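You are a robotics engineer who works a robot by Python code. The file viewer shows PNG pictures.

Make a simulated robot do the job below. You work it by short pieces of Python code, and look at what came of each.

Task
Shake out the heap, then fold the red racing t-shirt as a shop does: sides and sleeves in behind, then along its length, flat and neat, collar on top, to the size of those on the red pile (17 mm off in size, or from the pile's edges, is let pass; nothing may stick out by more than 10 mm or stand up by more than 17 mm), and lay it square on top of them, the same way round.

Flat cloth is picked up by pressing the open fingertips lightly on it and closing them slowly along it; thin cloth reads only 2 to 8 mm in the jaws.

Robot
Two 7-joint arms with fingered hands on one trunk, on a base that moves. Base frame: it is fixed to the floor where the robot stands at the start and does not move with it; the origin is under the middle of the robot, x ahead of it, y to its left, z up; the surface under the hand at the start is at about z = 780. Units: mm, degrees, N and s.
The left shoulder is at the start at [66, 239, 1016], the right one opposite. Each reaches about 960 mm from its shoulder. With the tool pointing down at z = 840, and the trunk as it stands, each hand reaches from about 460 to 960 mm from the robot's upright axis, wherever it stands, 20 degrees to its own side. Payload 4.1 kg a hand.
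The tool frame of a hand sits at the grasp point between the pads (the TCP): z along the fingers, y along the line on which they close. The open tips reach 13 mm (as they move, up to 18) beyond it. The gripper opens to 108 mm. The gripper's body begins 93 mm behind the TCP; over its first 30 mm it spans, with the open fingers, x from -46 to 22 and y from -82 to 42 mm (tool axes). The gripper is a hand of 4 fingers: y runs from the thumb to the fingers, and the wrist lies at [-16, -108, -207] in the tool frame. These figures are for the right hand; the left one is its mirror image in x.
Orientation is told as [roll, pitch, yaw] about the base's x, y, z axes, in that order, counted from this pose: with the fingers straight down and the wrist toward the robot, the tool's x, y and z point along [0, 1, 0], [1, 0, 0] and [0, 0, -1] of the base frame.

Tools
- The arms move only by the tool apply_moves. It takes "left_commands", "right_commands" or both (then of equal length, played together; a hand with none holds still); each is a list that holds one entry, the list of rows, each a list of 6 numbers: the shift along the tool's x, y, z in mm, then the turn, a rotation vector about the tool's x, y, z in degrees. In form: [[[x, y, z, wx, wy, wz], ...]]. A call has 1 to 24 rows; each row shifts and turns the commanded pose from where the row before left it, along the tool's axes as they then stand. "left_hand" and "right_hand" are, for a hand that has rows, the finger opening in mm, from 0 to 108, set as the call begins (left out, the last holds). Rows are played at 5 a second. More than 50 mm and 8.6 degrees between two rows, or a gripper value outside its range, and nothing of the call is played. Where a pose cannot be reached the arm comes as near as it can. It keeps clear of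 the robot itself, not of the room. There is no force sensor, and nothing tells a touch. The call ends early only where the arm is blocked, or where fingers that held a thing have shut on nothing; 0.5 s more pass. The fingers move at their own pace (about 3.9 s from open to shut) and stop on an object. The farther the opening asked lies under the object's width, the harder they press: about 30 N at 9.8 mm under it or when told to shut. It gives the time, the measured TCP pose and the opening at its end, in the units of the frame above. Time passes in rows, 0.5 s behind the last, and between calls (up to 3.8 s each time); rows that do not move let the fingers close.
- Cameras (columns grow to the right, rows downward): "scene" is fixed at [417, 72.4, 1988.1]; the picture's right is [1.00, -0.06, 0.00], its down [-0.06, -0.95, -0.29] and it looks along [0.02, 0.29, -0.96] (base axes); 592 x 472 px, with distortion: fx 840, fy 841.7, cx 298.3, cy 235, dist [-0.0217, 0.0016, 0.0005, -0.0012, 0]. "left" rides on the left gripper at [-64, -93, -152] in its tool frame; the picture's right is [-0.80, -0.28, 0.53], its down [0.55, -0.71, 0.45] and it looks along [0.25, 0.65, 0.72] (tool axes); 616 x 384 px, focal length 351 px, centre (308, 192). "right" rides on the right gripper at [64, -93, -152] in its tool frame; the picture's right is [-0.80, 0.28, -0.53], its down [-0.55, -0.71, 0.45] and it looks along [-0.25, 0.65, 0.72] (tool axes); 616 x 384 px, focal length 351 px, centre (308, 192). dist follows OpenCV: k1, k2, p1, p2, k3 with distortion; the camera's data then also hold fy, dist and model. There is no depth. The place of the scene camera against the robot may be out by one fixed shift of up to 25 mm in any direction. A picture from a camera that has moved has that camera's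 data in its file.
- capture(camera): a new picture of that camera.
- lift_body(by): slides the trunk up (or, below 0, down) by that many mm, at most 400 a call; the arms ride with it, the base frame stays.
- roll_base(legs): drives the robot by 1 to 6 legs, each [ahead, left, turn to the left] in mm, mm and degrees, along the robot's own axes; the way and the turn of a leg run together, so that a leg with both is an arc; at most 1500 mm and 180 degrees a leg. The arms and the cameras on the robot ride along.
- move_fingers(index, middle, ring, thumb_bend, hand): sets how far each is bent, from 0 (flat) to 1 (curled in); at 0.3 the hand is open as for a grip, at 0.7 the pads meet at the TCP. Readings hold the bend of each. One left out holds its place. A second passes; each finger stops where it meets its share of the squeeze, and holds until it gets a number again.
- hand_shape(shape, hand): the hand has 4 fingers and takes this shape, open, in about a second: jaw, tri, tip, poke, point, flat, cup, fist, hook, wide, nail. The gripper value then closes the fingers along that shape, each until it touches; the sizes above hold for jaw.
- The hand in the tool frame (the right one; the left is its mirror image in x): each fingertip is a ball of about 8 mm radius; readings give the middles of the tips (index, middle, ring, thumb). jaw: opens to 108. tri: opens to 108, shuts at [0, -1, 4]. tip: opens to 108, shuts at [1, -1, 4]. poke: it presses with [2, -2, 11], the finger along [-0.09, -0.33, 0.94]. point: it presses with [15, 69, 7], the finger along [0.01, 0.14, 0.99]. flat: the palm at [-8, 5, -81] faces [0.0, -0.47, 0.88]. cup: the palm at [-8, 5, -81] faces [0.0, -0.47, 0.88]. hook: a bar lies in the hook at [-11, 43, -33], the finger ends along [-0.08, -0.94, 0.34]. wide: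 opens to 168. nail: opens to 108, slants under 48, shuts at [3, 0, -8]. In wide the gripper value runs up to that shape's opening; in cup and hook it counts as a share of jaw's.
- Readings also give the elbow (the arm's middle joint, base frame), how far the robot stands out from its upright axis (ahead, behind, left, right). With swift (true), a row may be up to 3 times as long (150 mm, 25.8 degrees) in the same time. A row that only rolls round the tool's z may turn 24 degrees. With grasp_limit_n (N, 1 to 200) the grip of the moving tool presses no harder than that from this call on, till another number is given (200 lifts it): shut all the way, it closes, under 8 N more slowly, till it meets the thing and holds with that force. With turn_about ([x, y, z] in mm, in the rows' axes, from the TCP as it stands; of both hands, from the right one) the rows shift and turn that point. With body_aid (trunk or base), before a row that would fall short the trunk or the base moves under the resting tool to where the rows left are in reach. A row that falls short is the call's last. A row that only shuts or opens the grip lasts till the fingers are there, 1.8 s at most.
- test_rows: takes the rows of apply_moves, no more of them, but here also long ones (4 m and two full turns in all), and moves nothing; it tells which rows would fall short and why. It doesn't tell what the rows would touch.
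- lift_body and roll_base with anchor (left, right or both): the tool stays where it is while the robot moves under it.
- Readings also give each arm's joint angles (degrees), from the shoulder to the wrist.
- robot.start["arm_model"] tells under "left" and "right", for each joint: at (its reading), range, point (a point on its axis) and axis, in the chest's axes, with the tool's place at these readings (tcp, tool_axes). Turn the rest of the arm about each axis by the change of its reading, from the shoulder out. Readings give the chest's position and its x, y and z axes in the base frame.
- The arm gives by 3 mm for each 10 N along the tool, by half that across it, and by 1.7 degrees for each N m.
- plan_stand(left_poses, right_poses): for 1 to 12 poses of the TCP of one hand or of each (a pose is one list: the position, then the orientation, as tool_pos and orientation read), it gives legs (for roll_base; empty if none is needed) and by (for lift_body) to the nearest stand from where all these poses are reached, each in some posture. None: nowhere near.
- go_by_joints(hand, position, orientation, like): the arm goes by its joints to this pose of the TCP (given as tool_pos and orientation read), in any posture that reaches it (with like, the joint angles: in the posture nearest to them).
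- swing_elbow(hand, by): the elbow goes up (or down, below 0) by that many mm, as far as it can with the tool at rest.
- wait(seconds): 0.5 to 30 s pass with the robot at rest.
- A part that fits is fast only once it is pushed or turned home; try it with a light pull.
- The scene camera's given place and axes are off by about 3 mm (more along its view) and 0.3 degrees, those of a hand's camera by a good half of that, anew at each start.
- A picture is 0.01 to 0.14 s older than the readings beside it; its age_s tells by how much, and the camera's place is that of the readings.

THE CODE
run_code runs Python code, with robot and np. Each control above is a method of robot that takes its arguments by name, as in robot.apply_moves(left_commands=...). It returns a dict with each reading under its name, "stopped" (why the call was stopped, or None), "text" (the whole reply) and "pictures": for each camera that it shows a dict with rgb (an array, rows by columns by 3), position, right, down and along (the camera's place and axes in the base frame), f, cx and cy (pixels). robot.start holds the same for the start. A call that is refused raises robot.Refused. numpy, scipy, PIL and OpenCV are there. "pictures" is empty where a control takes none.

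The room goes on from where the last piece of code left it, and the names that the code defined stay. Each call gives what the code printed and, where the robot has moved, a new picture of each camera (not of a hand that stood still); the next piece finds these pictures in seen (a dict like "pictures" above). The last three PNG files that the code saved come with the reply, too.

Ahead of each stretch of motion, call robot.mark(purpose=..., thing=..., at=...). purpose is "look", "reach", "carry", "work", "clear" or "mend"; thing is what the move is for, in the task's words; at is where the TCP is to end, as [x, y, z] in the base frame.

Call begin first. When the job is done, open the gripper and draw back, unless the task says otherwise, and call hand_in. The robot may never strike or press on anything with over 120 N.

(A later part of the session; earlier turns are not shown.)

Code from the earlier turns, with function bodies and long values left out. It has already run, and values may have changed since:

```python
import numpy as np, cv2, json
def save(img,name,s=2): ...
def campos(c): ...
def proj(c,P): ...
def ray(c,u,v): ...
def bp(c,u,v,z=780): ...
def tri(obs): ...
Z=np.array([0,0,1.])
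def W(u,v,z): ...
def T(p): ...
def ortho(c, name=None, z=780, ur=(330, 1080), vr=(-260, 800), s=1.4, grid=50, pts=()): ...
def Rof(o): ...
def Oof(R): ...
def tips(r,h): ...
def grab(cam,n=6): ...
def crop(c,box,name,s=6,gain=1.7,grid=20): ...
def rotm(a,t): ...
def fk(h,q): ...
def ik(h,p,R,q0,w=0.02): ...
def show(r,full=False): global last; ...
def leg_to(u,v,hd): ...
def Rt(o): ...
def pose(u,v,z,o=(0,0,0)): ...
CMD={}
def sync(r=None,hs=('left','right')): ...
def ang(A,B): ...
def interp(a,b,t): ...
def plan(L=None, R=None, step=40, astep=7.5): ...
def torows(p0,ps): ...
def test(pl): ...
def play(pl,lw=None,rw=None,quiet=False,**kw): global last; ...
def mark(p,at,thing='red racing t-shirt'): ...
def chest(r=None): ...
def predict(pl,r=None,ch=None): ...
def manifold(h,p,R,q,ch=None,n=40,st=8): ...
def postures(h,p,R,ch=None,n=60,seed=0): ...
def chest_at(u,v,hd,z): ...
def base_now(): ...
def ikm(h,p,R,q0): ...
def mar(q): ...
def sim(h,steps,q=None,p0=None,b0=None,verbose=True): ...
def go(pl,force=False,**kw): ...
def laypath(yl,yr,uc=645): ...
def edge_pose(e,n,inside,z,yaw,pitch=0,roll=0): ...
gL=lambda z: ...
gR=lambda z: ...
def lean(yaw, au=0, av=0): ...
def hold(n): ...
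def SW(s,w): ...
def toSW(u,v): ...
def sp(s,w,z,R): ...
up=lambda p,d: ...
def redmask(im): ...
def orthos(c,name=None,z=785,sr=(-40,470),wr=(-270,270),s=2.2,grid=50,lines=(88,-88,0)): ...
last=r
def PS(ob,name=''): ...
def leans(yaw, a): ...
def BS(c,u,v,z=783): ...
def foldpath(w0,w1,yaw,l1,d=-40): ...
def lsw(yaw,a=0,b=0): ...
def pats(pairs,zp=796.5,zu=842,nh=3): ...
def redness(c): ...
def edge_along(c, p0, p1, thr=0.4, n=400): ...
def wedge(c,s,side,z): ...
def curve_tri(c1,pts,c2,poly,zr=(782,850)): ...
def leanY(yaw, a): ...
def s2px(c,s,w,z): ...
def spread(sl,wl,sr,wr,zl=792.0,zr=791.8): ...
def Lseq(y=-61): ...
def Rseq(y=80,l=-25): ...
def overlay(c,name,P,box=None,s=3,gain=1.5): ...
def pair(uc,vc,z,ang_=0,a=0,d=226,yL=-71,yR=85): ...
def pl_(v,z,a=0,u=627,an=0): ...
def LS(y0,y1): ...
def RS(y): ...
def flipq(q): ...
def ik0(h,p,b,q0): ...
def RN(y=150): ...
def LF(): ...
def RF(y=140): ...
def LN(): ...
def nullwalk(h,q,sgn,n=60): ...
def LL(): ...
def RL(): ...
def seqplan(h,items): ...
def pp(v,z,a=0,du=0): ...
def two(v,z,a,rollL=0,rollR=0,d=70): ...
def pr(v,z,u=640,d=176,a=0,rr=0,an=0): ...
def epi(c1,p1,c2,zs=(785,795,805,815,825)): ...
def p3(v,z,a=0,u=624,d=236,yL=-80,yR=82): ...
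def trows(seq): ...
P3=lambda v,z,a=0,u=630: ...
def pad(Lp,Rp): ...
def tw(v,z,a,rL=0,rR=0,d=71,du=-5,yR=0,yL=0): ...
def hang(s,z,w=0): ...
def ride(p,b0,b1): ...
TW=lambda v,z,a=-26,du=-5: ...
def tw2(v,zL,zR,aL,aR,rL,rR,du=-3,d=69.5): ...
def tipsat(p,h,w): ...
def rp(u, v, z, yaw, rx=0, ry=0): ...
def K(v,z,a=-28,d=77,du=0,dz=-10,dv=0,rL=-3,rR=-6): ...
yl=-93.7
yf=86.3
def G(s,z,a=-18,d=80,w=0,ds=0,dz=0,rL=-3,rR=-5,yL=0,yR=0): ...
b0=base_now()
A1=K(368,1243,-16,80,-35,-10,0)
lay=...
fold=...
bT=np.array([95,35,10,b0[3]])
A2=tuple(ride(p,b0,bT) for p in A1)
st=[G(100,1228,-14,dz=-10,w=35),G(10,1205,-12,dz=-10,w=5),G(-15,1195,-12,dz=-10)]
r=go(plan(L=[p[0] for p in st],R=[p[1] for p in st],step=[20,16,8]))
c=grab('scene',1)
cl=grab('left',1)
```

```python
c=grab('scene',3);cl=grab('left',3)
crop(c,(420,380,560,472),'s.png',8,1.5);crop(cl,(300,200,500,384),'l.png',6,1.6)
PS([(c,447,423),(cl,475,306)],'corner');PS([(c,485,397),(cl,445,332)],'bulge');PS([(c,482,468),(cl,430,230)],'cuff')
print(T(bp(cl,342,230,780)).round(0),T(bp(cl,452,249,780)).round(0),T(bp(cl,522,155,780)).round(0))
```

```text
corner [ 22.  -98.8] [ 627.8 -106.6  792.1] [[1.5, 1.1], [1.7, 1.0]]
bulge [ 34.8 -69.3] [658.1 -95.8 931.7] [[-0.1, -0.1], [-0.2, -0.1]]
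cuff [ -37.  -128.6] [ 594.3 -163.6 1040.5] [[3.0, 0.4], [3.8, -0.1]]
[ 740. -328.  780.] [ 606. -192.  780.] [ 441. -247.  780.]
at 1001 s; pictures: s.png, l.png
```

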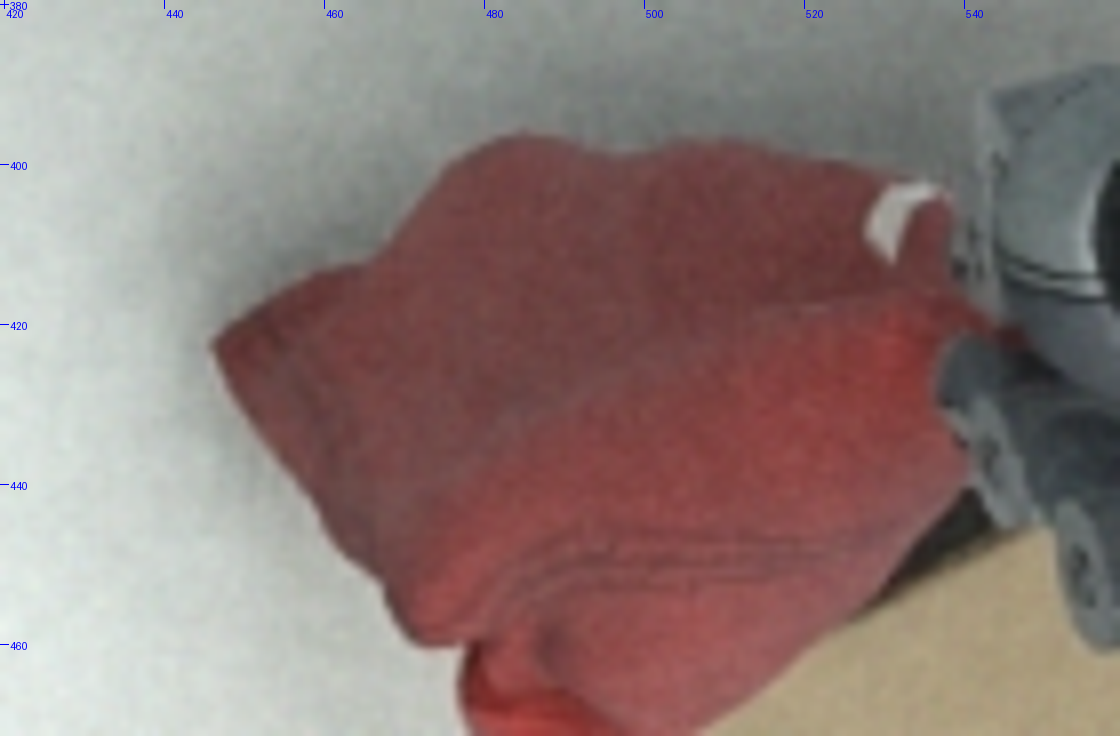

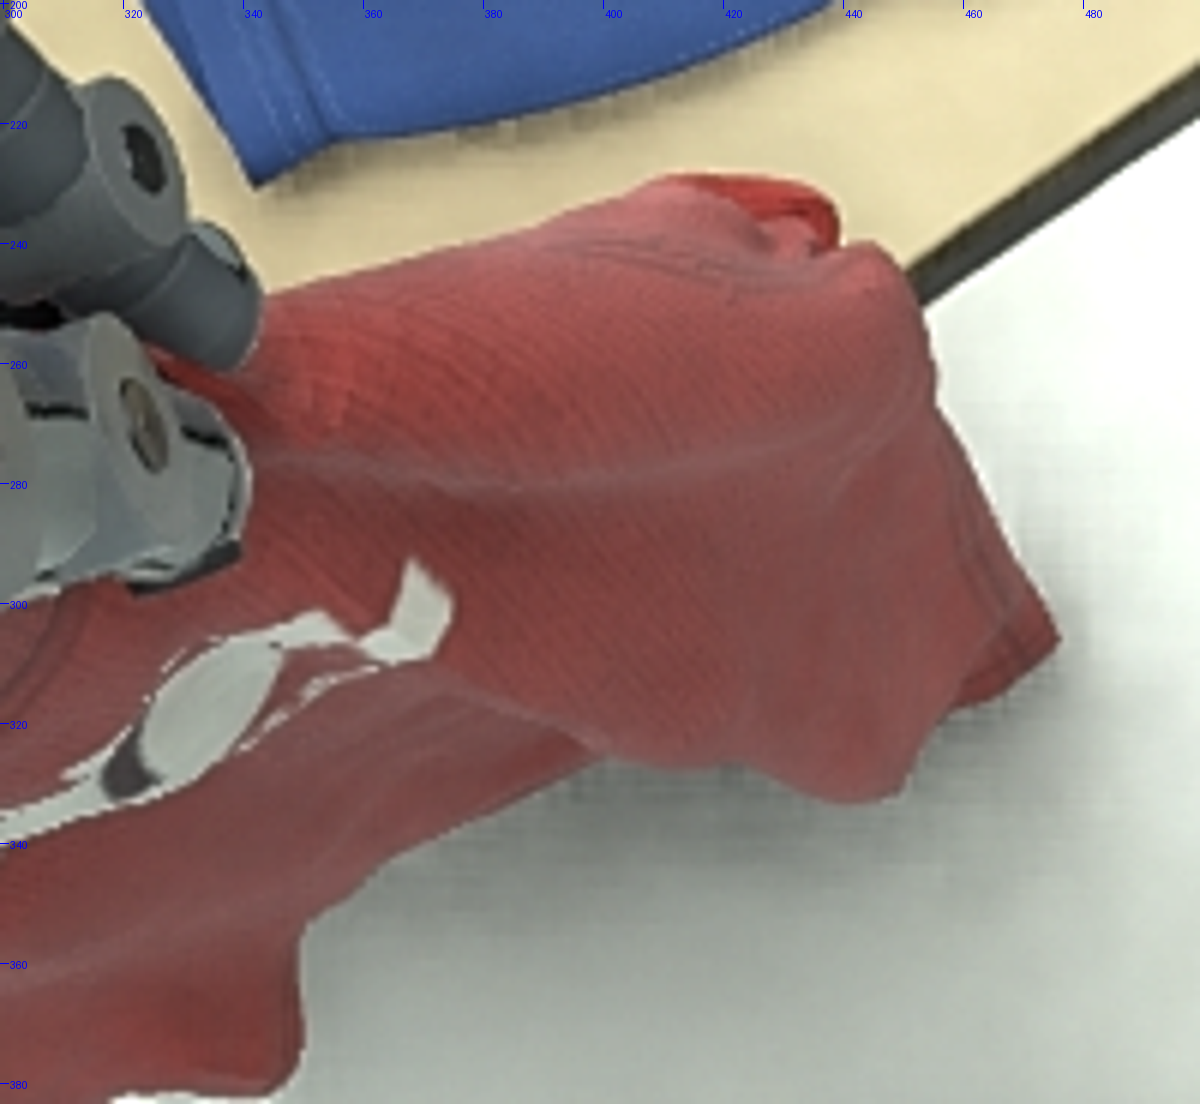

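```python
lay=[G(-40,1198,-12,dz=-10),G(-15,1180,-10,dz=-10),G(30,1143,-8,dz=-10),G(200,984,-3,dz=-5,ds=-5,d=82),G(335,852,0,ds=-9,d=83),G(382,808,2,ds=-10,d=83)]
for i,h in enumerate(('left','right')): sim(h,[(p[i],None) for p in lay])
mark('mend',lay[-1][0])
r=go(plan(L=[p[0] for p in lay],R=[p[1] for p in lay],step=[13,16,24,32,30,16]))
c=grab('scene',4);cl=grab('left',2);cr=grab('right',2)
print(orthos(c,'os.png'))
crop(cl,(50,0,550,384),'l.png',2.4,1.5)
```

```text
l [ 643. -170. 1198.] q [116.   4. -85.  47. -48.  69. 138.] el [ 491.  183. 1390.] vmax 183 marg 27 err 0.0
  l [ 644. -145. 1180.] q [113.   9. -85.  55. -50.  65. 139.] el [ 502.  222. 1383.] vmax 222 marg 32 err 0.0
  l [ 647. -100. 1143.] q [108.  16. -86.  66. -53.  60. 139.] el [ 513.  278. 1365.] vmax 278 marg 33 err 0.0
  l [656.  70. 984.] q [ 86.  35. -89.  83. -60.  49. 125.] el [ 493.  443. 1258.] vmax 443 marg 34 err 0.0
  l [664. 205. 852.] q [ 67.  43. -86.  76. -57.  49. 100.] el [ 435.  518. 1160.] vmax 518 marg 51 err 0.0
  l [667. 252. 808.] q [ 61.  44. -84.  69. -53.  51.  88.] el [ 413.  530. 1126.] vmax 530 marg 63 err 0.0
  r [ 802. -180. 1188.] q [ 88.  80. -92.  73. -25.  66.  97.] el [ 479. -448. 1345.] vmax -448 marg 49 err 0.0
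  r [ 804. -155. 1170.] q [ 89.  78. -93.  75. -27.  62. 100.] el [ 490. -438. 1344.] vmax -438 marg 53 err 0.0
  r [ 807. -110. 1133.] q [ 88.  74. -94.  77. -30.  56. 103.] el [ 510. -419. 1335.] vmax -419 marg 53 err 0.0
  r [819.  54. 979.] q [  84.   50. -101.   71.  -36.   38.  110.] el [ 589. -298. 1271.] vmax -298 marg 46 err 0.0
  r [829. 185. 852.] q [  78.   24. -104.   44.  -34.   36.  108.] el [ 602. -149. 1175.] vmax -149 marg 42 err 0.0
  r [832. 231. 808.] q [  74.    9. -106.   21.  -29.   43.  102.] el [ 571.  -65. 1122.] vmax -65 marg 19 err 0.0
t=1009.0 stopped=None
 left: uvz=[667.2 250.8 807.1] rpy_t=[  3.   -2.  -93.6] w=0.0 q=[60.7, 45.5, -84.0, 71.8, -53.8, 50.2, 89.3] el=[ 411.  533. 1129.]
 right: uvz=[832.7 230.2 807.5] rpy_t=[-5.4  1.9 86. ] w=0.0 q=[75.6, 12.0, -105.7, 27.9, -31.2, 39.3, 105.4] el=[ 582.  -83. 1134.]
 base uv=[96. 39.] hd=10.3 chest z=1234.5
 err {'left': [0.4, -0.7, -0.9], 'right': [0.8, -0.6, -0.5]}
{10: (-10, 5), 40: (30, 139), 70: (85, 154), 100: (100, 167), 130: (-130, 164), 160: (-135, 157), 190: (-141, 62), 220: (-144, 93), 250: (-143, 121), 280: (-136, 132), 310: (-129, 129), 340: (-118, 90), 370: (-102, 81)}
at 1009 s; pictures: scene, right, left, os.png, l.png
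```

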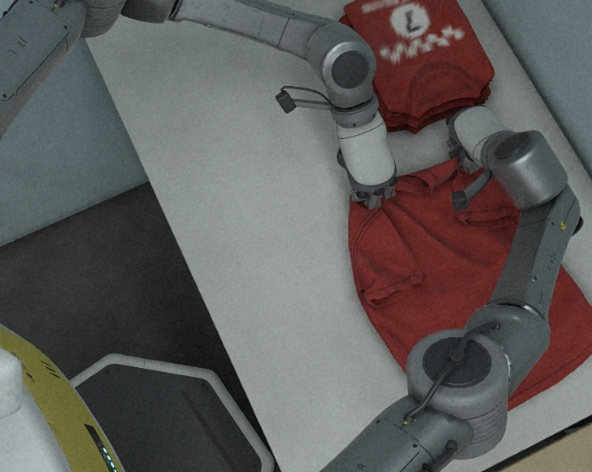

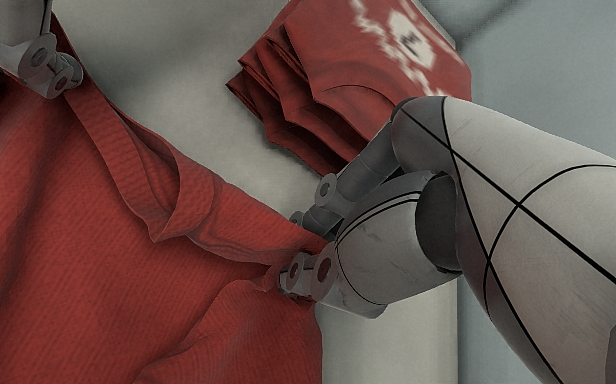

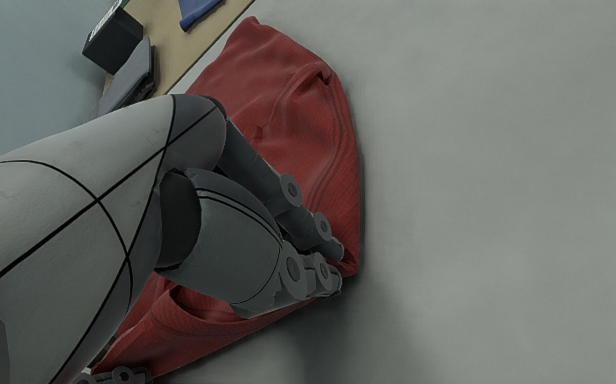

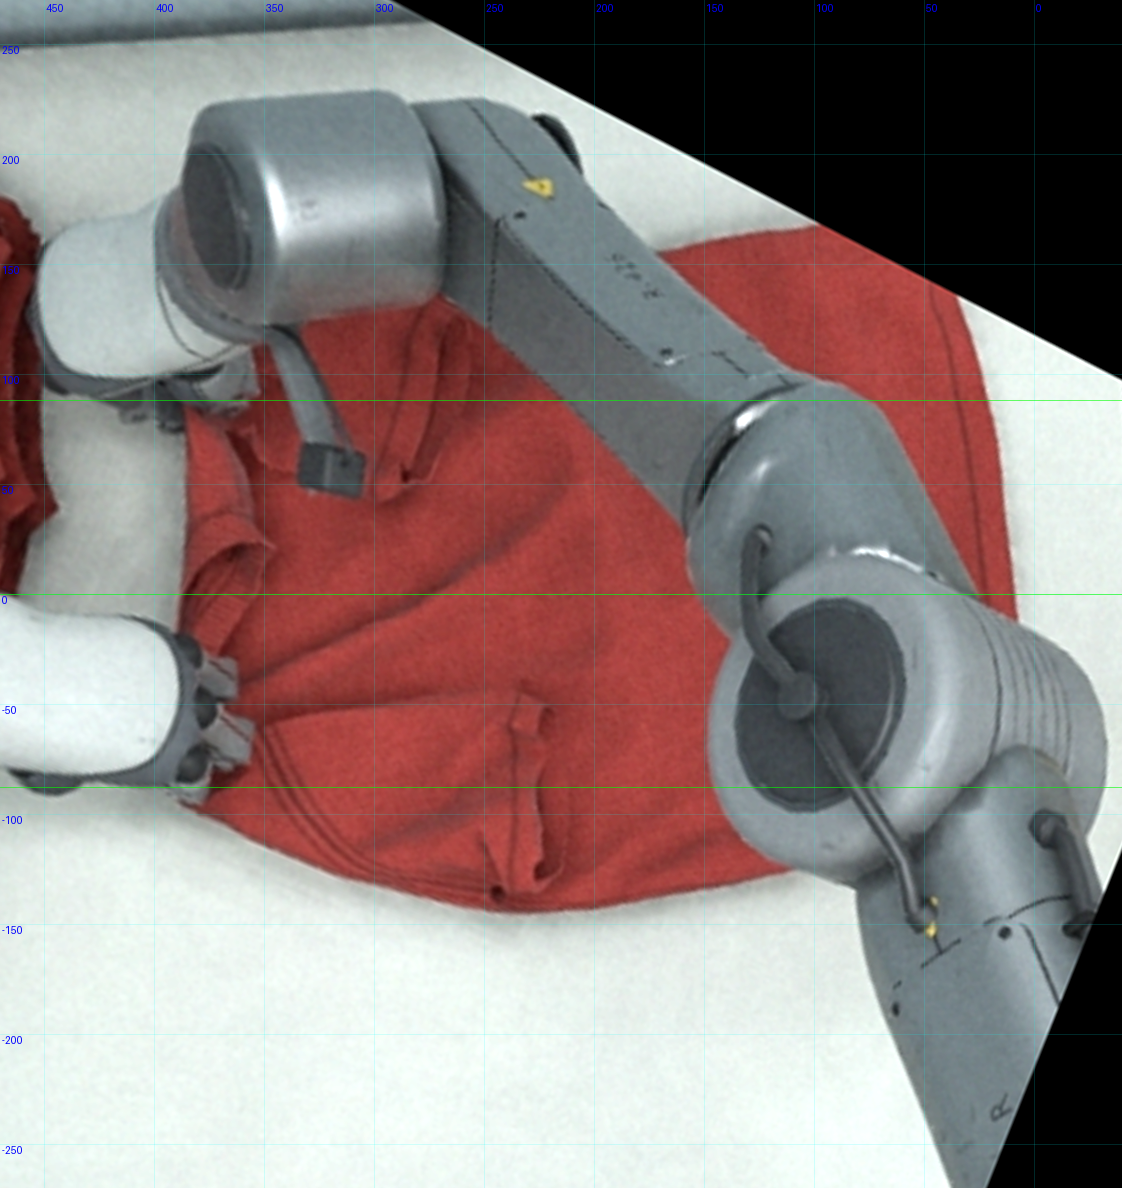

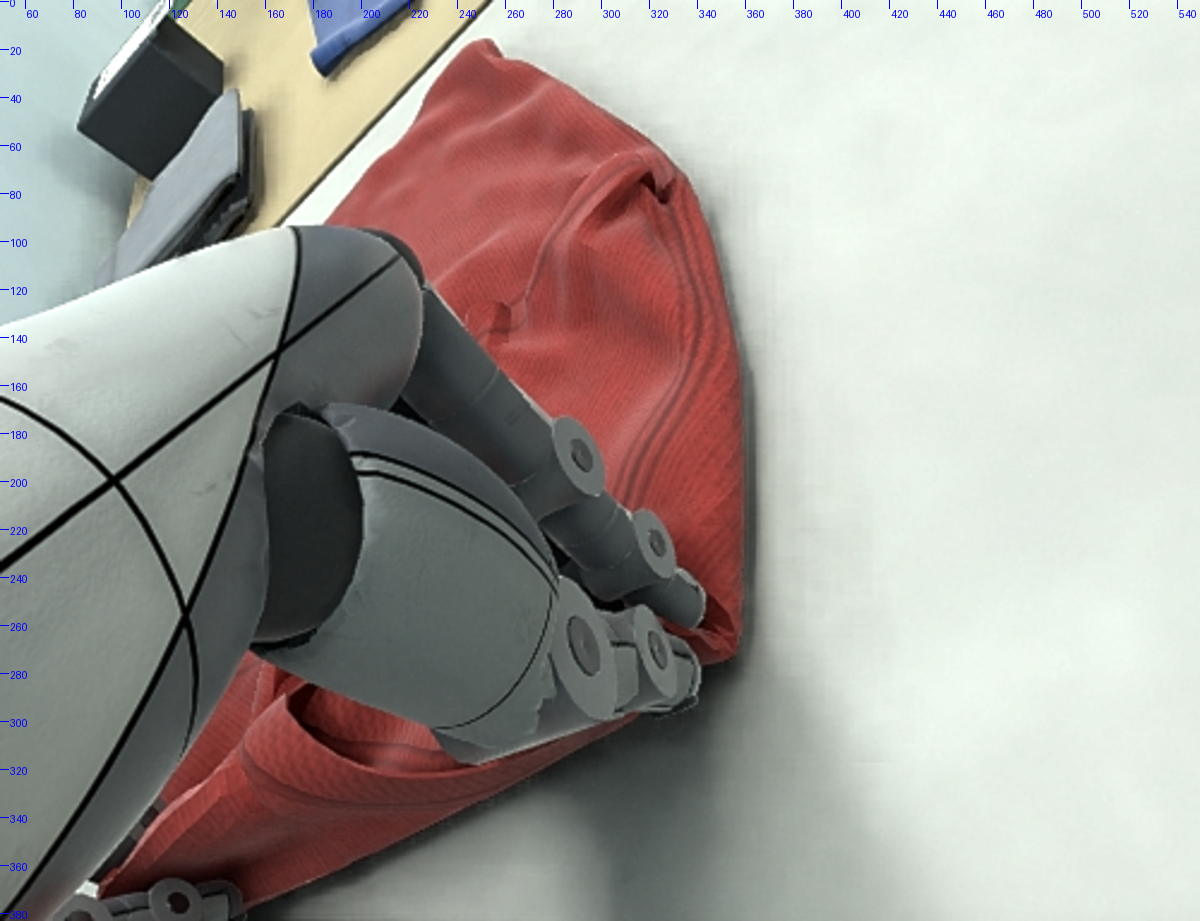

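```python
import linecache
ks=[k for k in linecache.cache if not k.startswith('/') ]
print(len(ks),ks[:3],ks[-3:])
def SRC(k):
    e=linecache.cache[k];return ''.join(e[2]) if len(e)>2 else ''
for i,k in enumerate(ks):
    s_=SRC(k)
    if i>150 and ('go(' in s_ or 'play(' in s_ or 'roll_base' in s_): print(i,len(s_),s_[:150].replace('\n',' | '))
```

```text
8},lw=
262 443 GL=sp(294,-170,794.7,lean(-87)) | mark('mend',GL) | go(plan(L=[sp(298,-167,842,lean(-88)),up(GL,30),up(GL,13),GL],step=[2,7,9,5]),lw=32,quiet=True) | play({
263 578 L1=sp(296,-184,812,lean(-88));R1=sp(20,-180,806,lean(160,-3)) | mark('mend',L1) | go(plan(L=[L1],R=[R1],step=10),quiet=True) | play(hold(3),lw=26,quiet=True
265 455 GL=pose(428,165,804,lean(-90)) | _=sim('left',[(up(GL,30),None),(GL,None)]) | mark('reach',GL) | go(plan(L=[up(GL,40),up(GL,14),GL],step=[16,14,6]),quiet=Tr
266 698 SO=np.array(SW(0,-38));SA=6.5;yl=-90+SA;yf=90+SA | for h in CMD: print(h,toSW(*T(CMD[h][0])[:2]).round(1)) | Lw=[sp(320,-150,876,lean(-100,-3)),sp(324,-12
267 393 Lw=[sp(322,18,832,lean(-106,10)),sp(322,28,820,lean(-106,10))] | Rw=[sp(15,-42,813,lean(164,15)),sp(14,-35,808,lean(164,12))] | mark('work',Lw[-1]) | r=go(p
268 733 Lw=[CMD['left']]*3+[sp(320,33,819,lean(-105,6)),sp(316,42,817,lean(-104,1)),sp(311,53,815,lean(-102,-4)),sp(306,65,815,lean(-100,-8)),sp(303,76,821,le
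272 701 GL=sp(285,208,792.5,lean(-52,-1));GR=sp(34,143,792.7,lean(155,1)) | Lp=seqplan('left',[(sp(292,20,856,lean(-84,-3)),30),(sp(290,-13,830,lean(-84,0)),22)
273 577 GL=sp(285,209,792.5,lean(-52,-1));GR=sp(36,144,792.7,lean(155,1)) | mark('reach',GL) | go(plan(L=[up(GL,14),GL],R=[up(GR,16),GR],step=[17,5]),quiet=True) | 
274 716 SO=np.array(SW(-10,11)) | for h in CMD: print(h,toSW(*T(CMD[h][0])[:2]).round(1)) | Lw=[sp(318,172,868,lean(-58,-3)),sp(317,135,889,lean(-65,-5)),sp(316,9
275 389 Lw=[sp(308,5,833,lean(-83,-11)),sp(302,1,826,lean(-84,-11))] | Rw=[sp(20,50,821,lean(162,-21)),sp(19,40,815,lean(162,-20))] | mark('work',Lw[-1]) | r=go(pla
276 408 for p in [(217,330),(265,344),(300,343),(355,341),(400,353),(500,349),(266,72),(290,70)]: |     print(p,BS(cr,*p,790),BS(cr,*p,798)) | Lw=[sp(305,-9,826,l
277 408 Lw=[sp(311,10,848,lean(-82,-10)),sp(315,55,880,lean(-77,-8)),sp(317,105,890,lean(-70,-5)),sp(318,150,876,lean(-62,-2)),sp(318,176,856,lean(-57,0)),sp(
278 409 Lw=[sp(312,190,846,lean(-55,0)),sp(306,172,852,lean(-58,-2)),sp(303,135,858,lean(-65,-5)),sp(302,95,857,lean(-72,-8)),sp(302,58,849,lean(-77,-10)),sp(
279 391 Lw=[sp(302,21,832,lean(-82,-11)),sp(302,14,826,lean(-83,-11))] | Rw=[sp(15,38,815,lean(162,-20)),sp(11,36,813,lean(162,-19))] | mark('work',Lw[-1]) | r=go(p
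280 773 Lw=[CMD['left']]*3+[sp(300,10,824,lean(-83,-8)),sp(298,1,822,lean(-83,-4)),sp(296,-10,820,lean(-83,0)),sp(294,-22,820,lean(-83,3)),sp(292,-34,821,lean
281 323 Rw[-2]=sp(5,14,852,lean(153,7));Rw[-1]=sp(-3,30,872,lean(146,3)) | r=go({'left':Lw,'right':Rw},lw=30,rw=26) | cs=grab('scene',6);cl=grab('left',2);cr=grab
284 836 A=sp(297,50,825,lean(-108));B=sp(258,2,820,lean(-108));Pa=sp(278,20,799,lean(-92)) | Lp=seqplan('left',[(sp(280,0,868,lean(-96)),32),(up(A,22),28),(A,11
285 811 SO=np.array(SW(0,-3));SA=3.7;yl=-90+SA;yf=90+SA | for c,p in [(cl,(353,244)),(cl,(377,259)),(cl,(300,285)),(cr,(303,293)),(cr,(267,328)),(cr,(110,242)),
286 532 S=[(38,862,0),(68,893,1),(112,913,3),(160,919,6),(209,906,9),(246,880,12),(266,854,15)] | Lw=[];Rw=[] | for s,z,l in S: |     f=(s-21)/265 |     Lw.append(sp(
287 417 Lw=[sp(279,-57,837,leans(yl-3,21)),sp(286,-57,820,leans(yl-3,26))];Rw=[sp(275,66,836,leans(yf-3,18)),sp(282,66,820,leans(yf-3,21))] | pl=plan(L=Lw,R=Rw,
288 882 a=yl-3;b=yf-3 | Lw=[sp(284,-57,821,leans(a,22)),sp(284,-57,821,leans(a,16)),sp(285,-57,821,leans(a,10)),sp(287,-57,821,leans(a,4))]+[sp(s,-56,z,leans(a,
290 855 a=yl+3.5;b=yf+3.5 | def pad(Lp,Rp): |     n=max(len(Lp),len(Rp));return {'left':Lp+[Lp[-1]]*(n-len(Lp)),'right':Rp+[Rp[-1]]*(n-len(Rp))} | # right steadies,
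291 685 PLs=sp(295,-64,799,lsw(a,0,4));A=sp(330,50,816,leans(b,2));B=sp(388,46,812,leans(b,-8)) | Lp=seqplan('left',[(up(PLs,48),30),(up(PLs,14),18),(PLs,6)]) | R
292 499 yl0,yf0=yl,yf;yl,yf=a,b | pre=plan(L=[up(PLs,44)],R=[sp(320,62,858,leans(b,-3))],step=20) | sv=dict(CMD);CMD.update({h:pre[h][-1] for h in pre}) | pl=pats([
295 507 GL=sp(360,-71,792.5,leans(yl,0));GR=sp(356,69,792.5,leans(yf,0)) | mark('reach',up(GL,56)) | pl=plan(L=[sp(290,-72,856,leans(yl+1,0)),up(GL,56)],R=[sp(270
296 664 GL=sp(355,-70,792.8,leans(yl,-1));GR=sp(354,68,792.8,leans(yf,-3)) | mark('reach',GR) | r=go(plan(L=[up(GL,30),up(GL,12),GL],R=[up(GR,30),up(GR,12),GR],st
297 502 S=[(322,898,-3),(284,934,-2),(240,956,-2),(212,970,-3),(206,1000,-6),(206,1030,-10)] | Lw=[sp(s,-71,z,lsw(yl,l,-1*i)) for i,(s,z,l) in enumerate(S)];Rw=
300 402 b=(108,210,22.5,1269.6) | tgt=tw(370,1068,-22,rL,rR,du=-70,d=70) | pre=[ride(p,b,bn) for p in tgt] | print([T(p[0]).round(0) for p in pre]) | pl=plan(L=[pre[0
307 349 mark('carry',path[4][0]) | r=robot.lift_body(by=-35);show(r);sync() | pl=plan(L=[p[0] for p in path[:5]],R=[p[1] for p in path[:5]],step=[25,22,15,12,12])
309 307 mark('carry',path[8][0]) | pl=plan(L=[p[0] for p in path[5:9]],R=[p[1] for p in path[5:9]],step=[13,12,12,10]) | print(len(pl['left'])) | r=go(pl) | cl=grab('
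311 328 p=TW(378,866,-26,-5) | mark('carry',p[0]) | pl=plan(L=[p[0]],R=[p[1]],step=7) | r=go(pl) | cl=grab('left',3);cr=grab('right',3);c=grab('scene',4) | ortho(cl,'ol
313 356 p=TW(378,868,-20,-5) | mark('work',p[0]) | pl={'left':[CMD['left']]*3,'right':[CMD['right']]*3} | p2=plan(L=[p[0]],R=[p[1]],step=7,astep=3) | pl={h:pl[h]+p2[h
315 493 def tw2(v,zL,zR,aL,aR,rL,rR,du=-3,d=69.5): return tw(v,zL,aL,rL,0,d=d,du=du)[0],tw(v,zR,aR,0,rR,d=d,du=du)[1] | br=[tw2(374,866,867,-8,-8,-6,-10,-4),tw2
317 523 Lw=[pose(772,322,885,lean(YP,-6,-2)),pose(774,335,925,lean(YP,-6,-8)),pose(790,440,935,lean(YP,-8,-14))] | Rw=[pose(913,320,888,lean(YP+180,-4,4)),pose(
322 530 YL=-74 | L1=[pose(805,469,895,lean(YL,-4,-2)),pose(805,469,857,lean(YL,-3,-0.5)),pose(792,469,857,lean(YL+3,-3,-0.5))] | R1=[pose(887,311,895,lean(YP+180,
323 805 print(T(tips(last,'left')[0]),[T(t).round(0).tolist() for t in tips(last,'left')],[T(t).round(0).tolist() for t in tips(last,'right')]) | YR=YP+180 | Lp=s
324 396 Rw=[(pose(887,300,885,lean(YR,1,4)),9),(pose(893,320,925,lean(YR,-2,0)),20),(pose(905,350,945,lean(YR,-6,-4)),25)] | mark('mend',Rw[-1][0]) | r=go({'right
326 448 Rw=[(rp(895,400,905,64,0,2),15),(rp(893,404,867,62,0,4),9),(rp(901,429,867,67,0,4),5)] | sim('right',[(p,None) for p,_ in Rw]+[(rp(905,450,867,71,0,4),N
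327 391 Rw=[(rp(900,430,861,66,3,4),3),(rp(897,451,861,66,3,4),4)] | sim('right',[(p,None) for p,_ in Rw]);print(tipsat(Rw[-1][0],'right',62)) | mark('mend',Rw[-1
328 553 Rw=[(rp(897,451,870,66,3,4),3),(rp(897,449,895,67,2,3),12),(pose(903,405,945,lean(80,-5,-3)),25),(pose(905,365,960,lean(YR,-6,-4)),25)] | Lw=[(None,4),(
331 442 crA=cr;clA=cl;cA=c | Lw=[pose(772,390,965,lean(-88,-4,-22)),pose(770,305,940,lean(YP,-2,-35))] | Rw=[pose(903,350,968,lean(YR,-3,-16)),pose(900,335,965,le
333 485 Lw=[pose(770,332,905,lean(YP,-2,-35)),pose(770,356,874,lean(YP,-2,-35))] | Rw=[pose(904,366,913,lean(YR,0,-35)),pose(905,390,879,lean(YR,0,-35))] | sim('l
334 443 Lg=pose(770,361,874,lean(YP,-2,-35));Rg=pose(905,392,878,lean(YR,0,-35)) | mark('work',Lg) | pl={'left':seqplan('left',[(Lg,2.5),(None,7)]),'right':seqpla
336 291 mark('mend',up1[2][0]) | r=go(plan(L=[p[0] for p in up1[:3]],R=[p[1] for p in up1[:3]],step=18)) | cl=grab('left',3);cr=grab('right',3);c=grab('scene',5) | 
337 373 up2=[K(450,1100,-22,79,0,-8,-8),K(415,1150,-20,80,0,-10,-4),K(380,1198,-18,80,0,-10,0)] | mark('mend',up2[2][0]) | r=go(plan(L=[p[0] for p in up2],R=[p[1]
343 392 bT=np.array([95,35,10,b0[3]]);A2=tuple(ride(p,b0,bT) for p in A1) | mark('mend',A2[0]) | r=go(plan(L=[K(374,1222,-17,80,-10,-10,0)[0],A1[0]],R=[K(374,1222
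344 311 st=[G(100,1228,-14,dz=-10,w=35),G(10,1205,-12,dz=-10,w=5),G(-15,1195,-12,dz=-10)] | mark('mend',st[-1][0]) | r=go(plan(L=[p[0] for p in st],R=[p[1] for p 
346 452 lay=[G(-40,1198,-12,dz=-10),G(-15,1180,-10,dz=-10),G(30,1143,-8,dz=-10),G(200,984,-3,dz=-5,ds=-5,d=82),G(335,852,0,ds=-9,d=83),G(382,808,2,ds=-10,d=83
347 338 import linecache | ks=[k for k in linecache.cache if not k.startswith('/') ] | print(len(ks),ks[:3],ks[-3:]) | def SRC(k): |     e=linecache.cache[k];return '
at 1009 s; pictures: none, as the robot has not moved
```

```python
for p in [(252,16),(260,24),(300,47),(340,72),(225,38),(215,58),(188,88)]: print(p,T(bp(cl,*p,783)).round(0),BS(cl,*p,783))
GR=pose(622,-100,792.5,lean(162,-3))
Rw=[sp(385,83,803,lsw(yf,0,-4)),sp(402,83,802,lsw(yf,-5,-4)),sp(404,82,830,lsw(yf,-4,-4)),pose(800,215,875,lean(92,-3)),pose(680,-10,880,lean(135)),up(GR,48),GR,pose(520,-100,800,lean(162,-3))]
sim('right',[(p,None) for p in Rw]);sim('left',[(pose(562,251,805,lean(-90)),None),(pose(585,100,800,lean(-100)),None)]);None
```

```text
(252, 16) [ 627. -140.  783.] [-11. -98.]
(260, 24) [ 624. -101.  783.] [  28. -103.]
(300, 47) [604.  16. 783.] [ 143. -131.]
(340, 72) [591.  96. 783.] [ 222. -149.]
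(225, 38) [ 674. -156.  783.] [-24. -49.]
(215, 58) [ 699. -130.  783.] [  3. -26.]
(188, 88) [ 754. -125.  783.] [12. 29.]
  r [833. 244. 803.] q [  73.    3. -121.   10.   -8.   47.   96.] el [ 551.  -36. 1100.] vmax -36 marg 8 err 0.2
  r [834. 261. 802.] q [  75.    2. -141.   14.   23.   44.   86.] el [ 553.  -38. 1102.] vmax -38 marg 6 err 0.2
  r [833. 263. 830.] q [  82.    8. -136.   30.   19.   37.   86.] el [ 578.  -51. 1159.] vmax -51 marg 11 err 0.0
  r [800. 215. 875.] q [  92.   20. -133.   56.   12.   31.   85.] el [ 604. -103. 1252.] vmax -81 marg 14 err 0.0
  r [680. -10. 880.] q [  94.   46. -134.   82.   -9.   51.   52.] el [ 596. -264. 1306.] vmax -133 marg 13 err 0.0
  r [ 622. -100.  840.] q [  93.   50. -138.   89.  -25.   54.   35.] el [ 587. -293. 1307.] vmax -275 marg 9 err 0.0
  r [ 622. -100.  792.] q [  87.   47. -138.   85.  -25.   52.   32.] el [ 594. -284. 1268.] vmax -284 marg 9 err 0.0
  r [ 520. -100.  800.] q [  90.   50. -142.  104.  -31.   37.   40.] el [ 587. -300. 1292.] vmax -295 marg 5 err 0.0
  l [562. 251. 805.] q [ 60.  54. -90.  92. -62.  40. 104.] el [ 371.  579. 1151.] vmax 579 marg 52 err 0.0
  l [585. 100. 800.] q [ 67.  34. -92.  82. -64.  42. 110.] el [ 458.  468. 1129.] vmax 556 marg 54 err 0.0
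at 1009 s; pictures: none, as the robot has not moved
```

```python
GR=pose(628,-108,792.5,lean(162,-3))
Rw=[(None,3),(sp(374,82,822,lsw(yf,0,-6)),8),(sp(368,78,860,lsw(yf+4,-2,-6)),18),(pose(730,90,890,lean(118,-4)),38),(pose(645,-75,870,lean(150,-3)),36),(up(GR,52),18)]
sim('right',[(p,None) for p,_ in Rw if p is not None])
mark('reach',Rw[-1][0])
r=go({'right':seqplan('right',Rw)},rw=32)
c=grab('scene',4);cr=grab('right',3)
print(orthos(c,'os.png'))
overlay(cr,'b.png',tips(last,'right')-Z*52,box=(100,100,500,384),s=3,gain=1.6)
```

```text
r [831. 233. 822.] q [  76.   13. -104.   29.  -31.   39.  104.] el [ 582.  -86. 1137.] vmax -86 marg 27 err 0.0
  r [827. 227. 860.] q [  78.   19. -102.   37.  -32.   40.  103.] el [ 595. -112. 1164.] vmax -112 marg 35 err 0.0
  r [730.  90. 890.] q [  79.   41. -101.   69.  -39.   50.   88.] el [ 601. -253. 1221.] vmax -155 marg 46 err 0.0
  r [645. -75. 870.] q [  75.   57. -103.   84.  -48.   66.   61.] el [ 564. -356. 1235.] vmax -276 marg 44 err 0.0
  r [ 628. -108.  844.] q [  74.   58. -105.   84.  -52.   69.   51.] el [ 561. -361. 1227.] vmax -361 marg 42 err 0.0
t=1015.3 stopped=None
 left: uvz=[667.4 250.1 807.1] rpy_t=[  3.   -2.  -93.6] w=0.0 q=[60.5, 45.4, -84.0, 71.4, -53.7, 50.3, 89.1] el=[ 411.  532. 1129.]
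 right: uvz=[ 629.  -108.6  843.5] rpy_t=[ -0.9   2.8 161.7] w=33.1 q=[74.1, 57.9, -104.5, 85.9, -52.3, 68.3, 52.2] el=[ 564. -367. 1230.]
 base uv=[96. 39.] hd=10.3 chest z=1236.1
 err {'right': [1.0, -0.6, -1.0]}
{40: (136, 139), 70: (-49, 154), 100: (-123, 167), 130: (-130, 163), 160: (-135, 157), 190: (-141, 152), 220: (-144, 148), 250: (-143, 143), 280: (-137, 140), 310: (-129, 135), 340: (-118, 123), 370: (-102, 110)}
at 1015 s; pictures: scene, right, os.png, b.png
```

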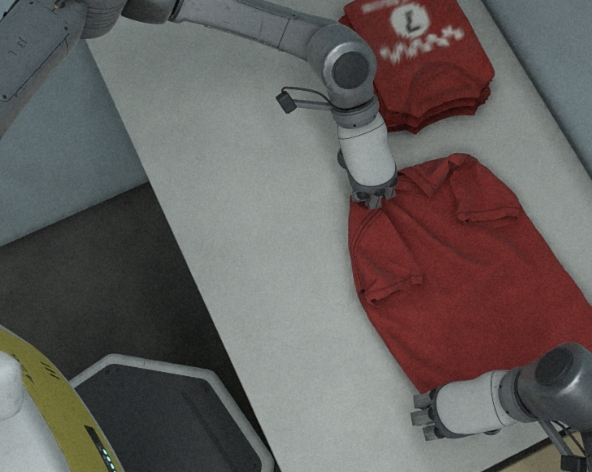

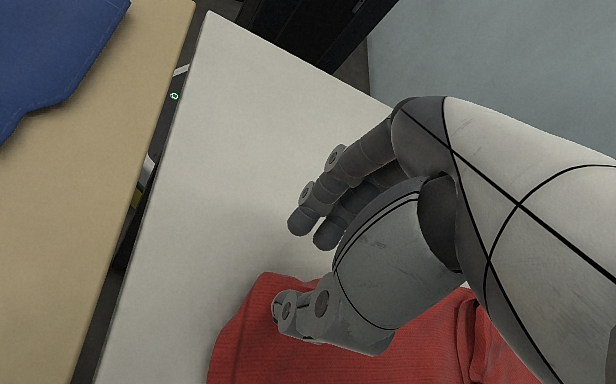

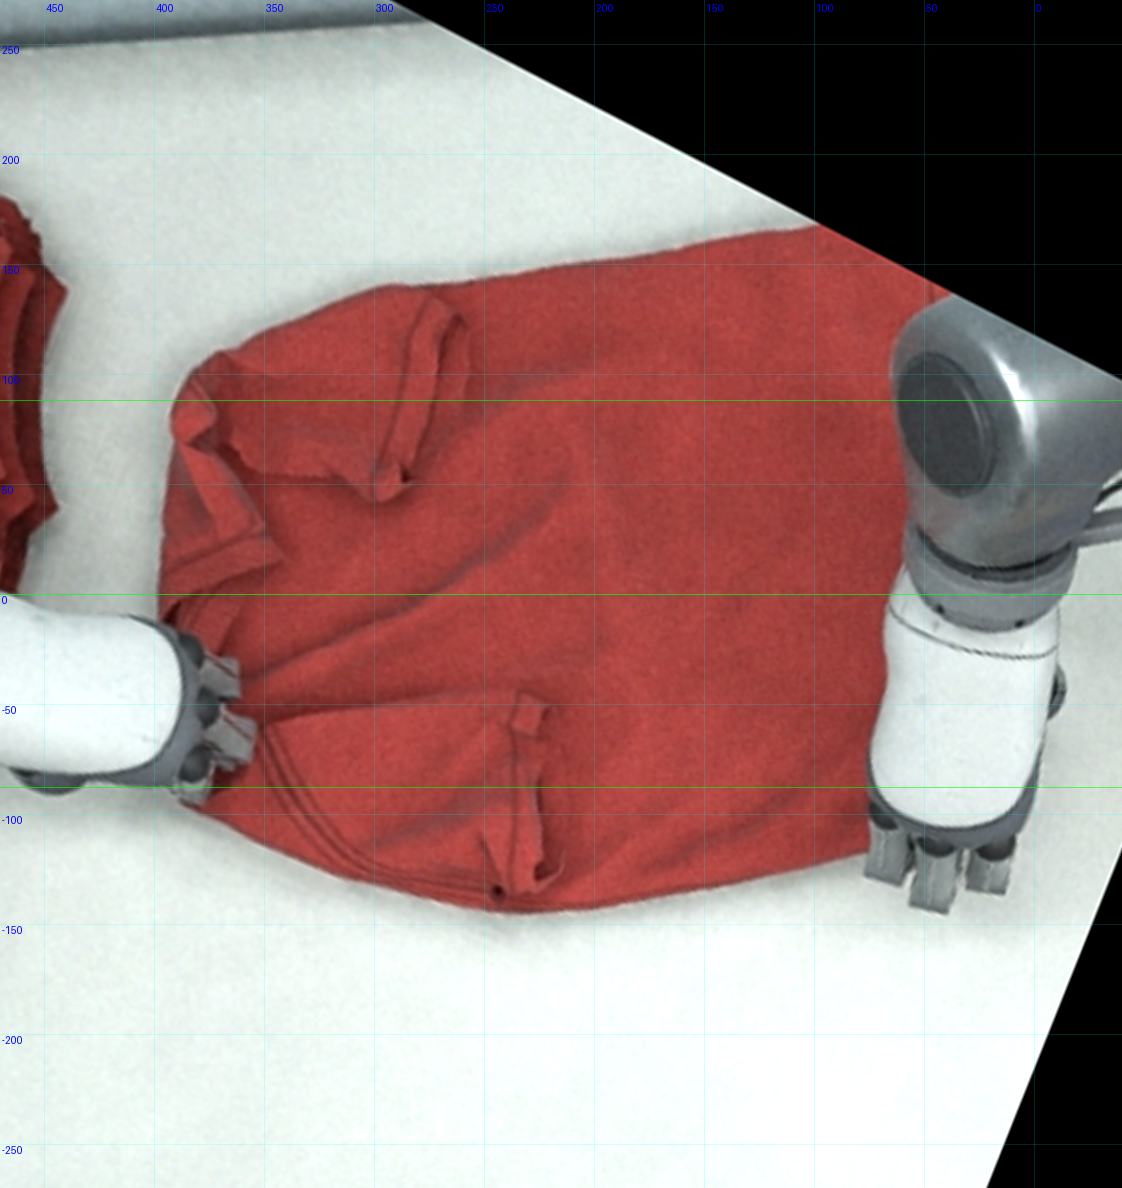

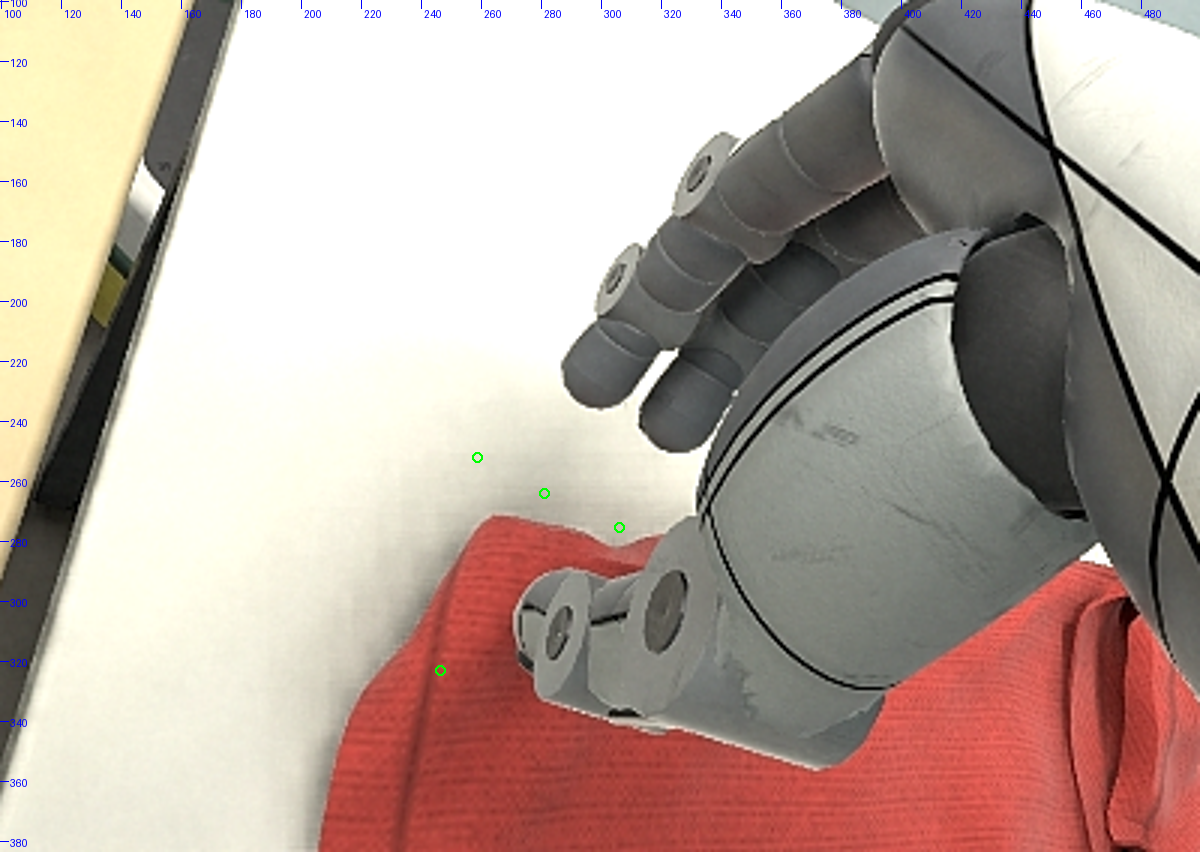

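```python
for p in [(264,272),(290,276),(305,282),(240,306),(216,338),(206,382),(460,287)]: print(p,[BS(cr,*p,z).tolist() for z in (783,790,797)])
PS([(cr,264,272),(cl,252,16)],'corner')
print([toSW(*T(t)[:2]).round(0).tolist() for t in tips(last,'right')])
```

```text
(264, 272) [[25.0, -110.0], [22.0, -107.0], [19.0, -105.0]]
(290, 276) [[45.0, -112.0], [41.0, -110.0], [38.0, -107.0]]
(305, 282) [[58.0, -111.0], [54.0, -109.0], [50.0, -106.0]]
(240, 306) [[13.0, -84.0], [10.0, -83.0], [8.0, -81.0]]
(216, 338) [[2.0, -64.0], [-0.0, -63.0], [-2.0, -62.0]]
(206, 382) [[2.0, -41.0], [-0.0, -41.0], [-3.0, -40.0]]
(460, 287) [[233.0, -151.0], [223.0, -147.0], [214.0, -144.0]]
corner [  20.1 -103.6] [ 623.  -108.3  794.5] [[-0.3, 3.4], [0.8, -1.6]]
[[18.0, -122.0], [35.0, -118.0], [53.0, -113.0], [16.0, -74.0]]
at 1015 s; pictures: none, as the robot has not moved
```

```python
GR=sp(31,-97,792.5,lean(163,-3))
mark('reach',GR)
go(plan(R=[up(GR,16),GR],step=[18,5]),quiet=True)
play({'right':[CMD['right']]*7},rw=0,quiet=True)
g=T(GR[0]);l=T(CMD['left'][0])
Lw=[pose(l[0]-4,l[1],806,lsw(yl,2,-3)),pose(l[0]-108,l[1]+2,804,lean(-92,-1,1))]
Rw=[pose(g[0]-4,g[1],800,lean(163,-3)),pose(g[0]-118,g[1]-6,801,lean(163,-3))]
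sim('right',[(p,None) for p in Rw]);sim('left',[(p,None) for p in Lw])
mark('mend',Rw[-1])
r=go(plan(L=Lw,R=Rw,step=[5,15]))
c=grab('scene',4)
SO=np.array([645.,-128.]);SA=3.0;yl=-90+SA;yf=90+SA
print(orthos(c,'os.png'))
```

```text
r [626. -98. 800.] q [  70.   53. -105.   80.  -53.   67.   49.] el [ 567. -343. 1197.] vmax -343 marg 42 err 0.0
  r [ 512. -104.  801.] q [  70.   60. -108.  102.  -62.   55.   62.] el [ 547. -381. 1210.] vmax -359 marg 39 err 0.0
  l [663. 252. 806.] q [ 60.  44. -84.  70. -53.  51.  88.] el [ 411.  531. 1126.] vmax 531 marg 63 err 0.0
  l [559. 254. 804.] q [ 58.  55. -88.  92. -61.  41. 101.] el [ 365.  582. 1147.] vmax 582 marg 52 err 0.0
t=1023.9 stopped=None
 left: uvz=[559.4 252.5 803.6] rpy_t=[  1.1  -1.  -92. ] w=0.0 q=[58.1, 56.0, -88.4, 93.3, -61.9, 40.2, 101.2] el=[ 363.  583. 1149.]
 right: uvz=[ 513.  -104.2  800.6] rpy_t=[ -0.8   2.9 163.2] w=0.0 q=[70.8, 59.3, -109.5, 103.3, -62.2, 54.1, 63.1] el=[ 553. -382. 1213.]
 base uv=[96. 39.] hd=10.3 chest z=1234.5
 err {'left': [0.6, -1.0, -0.4], 'right': [0.8, -0.4, -0.4]}
{10: (65, 111), 40: (47, 140), 70: (-60, 138), 100: (-127, 135), 130: (-129, 135), 160: (-130, 136), 190: (-132, 135), 220: (-134, 135), 250: (-131, 137), 280: (-123, 135), 310: (-113, 128), 340: (-101, 120), 370: (-86, 74)}
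at 1024 s; pictures: scene, right, left, os.png
```

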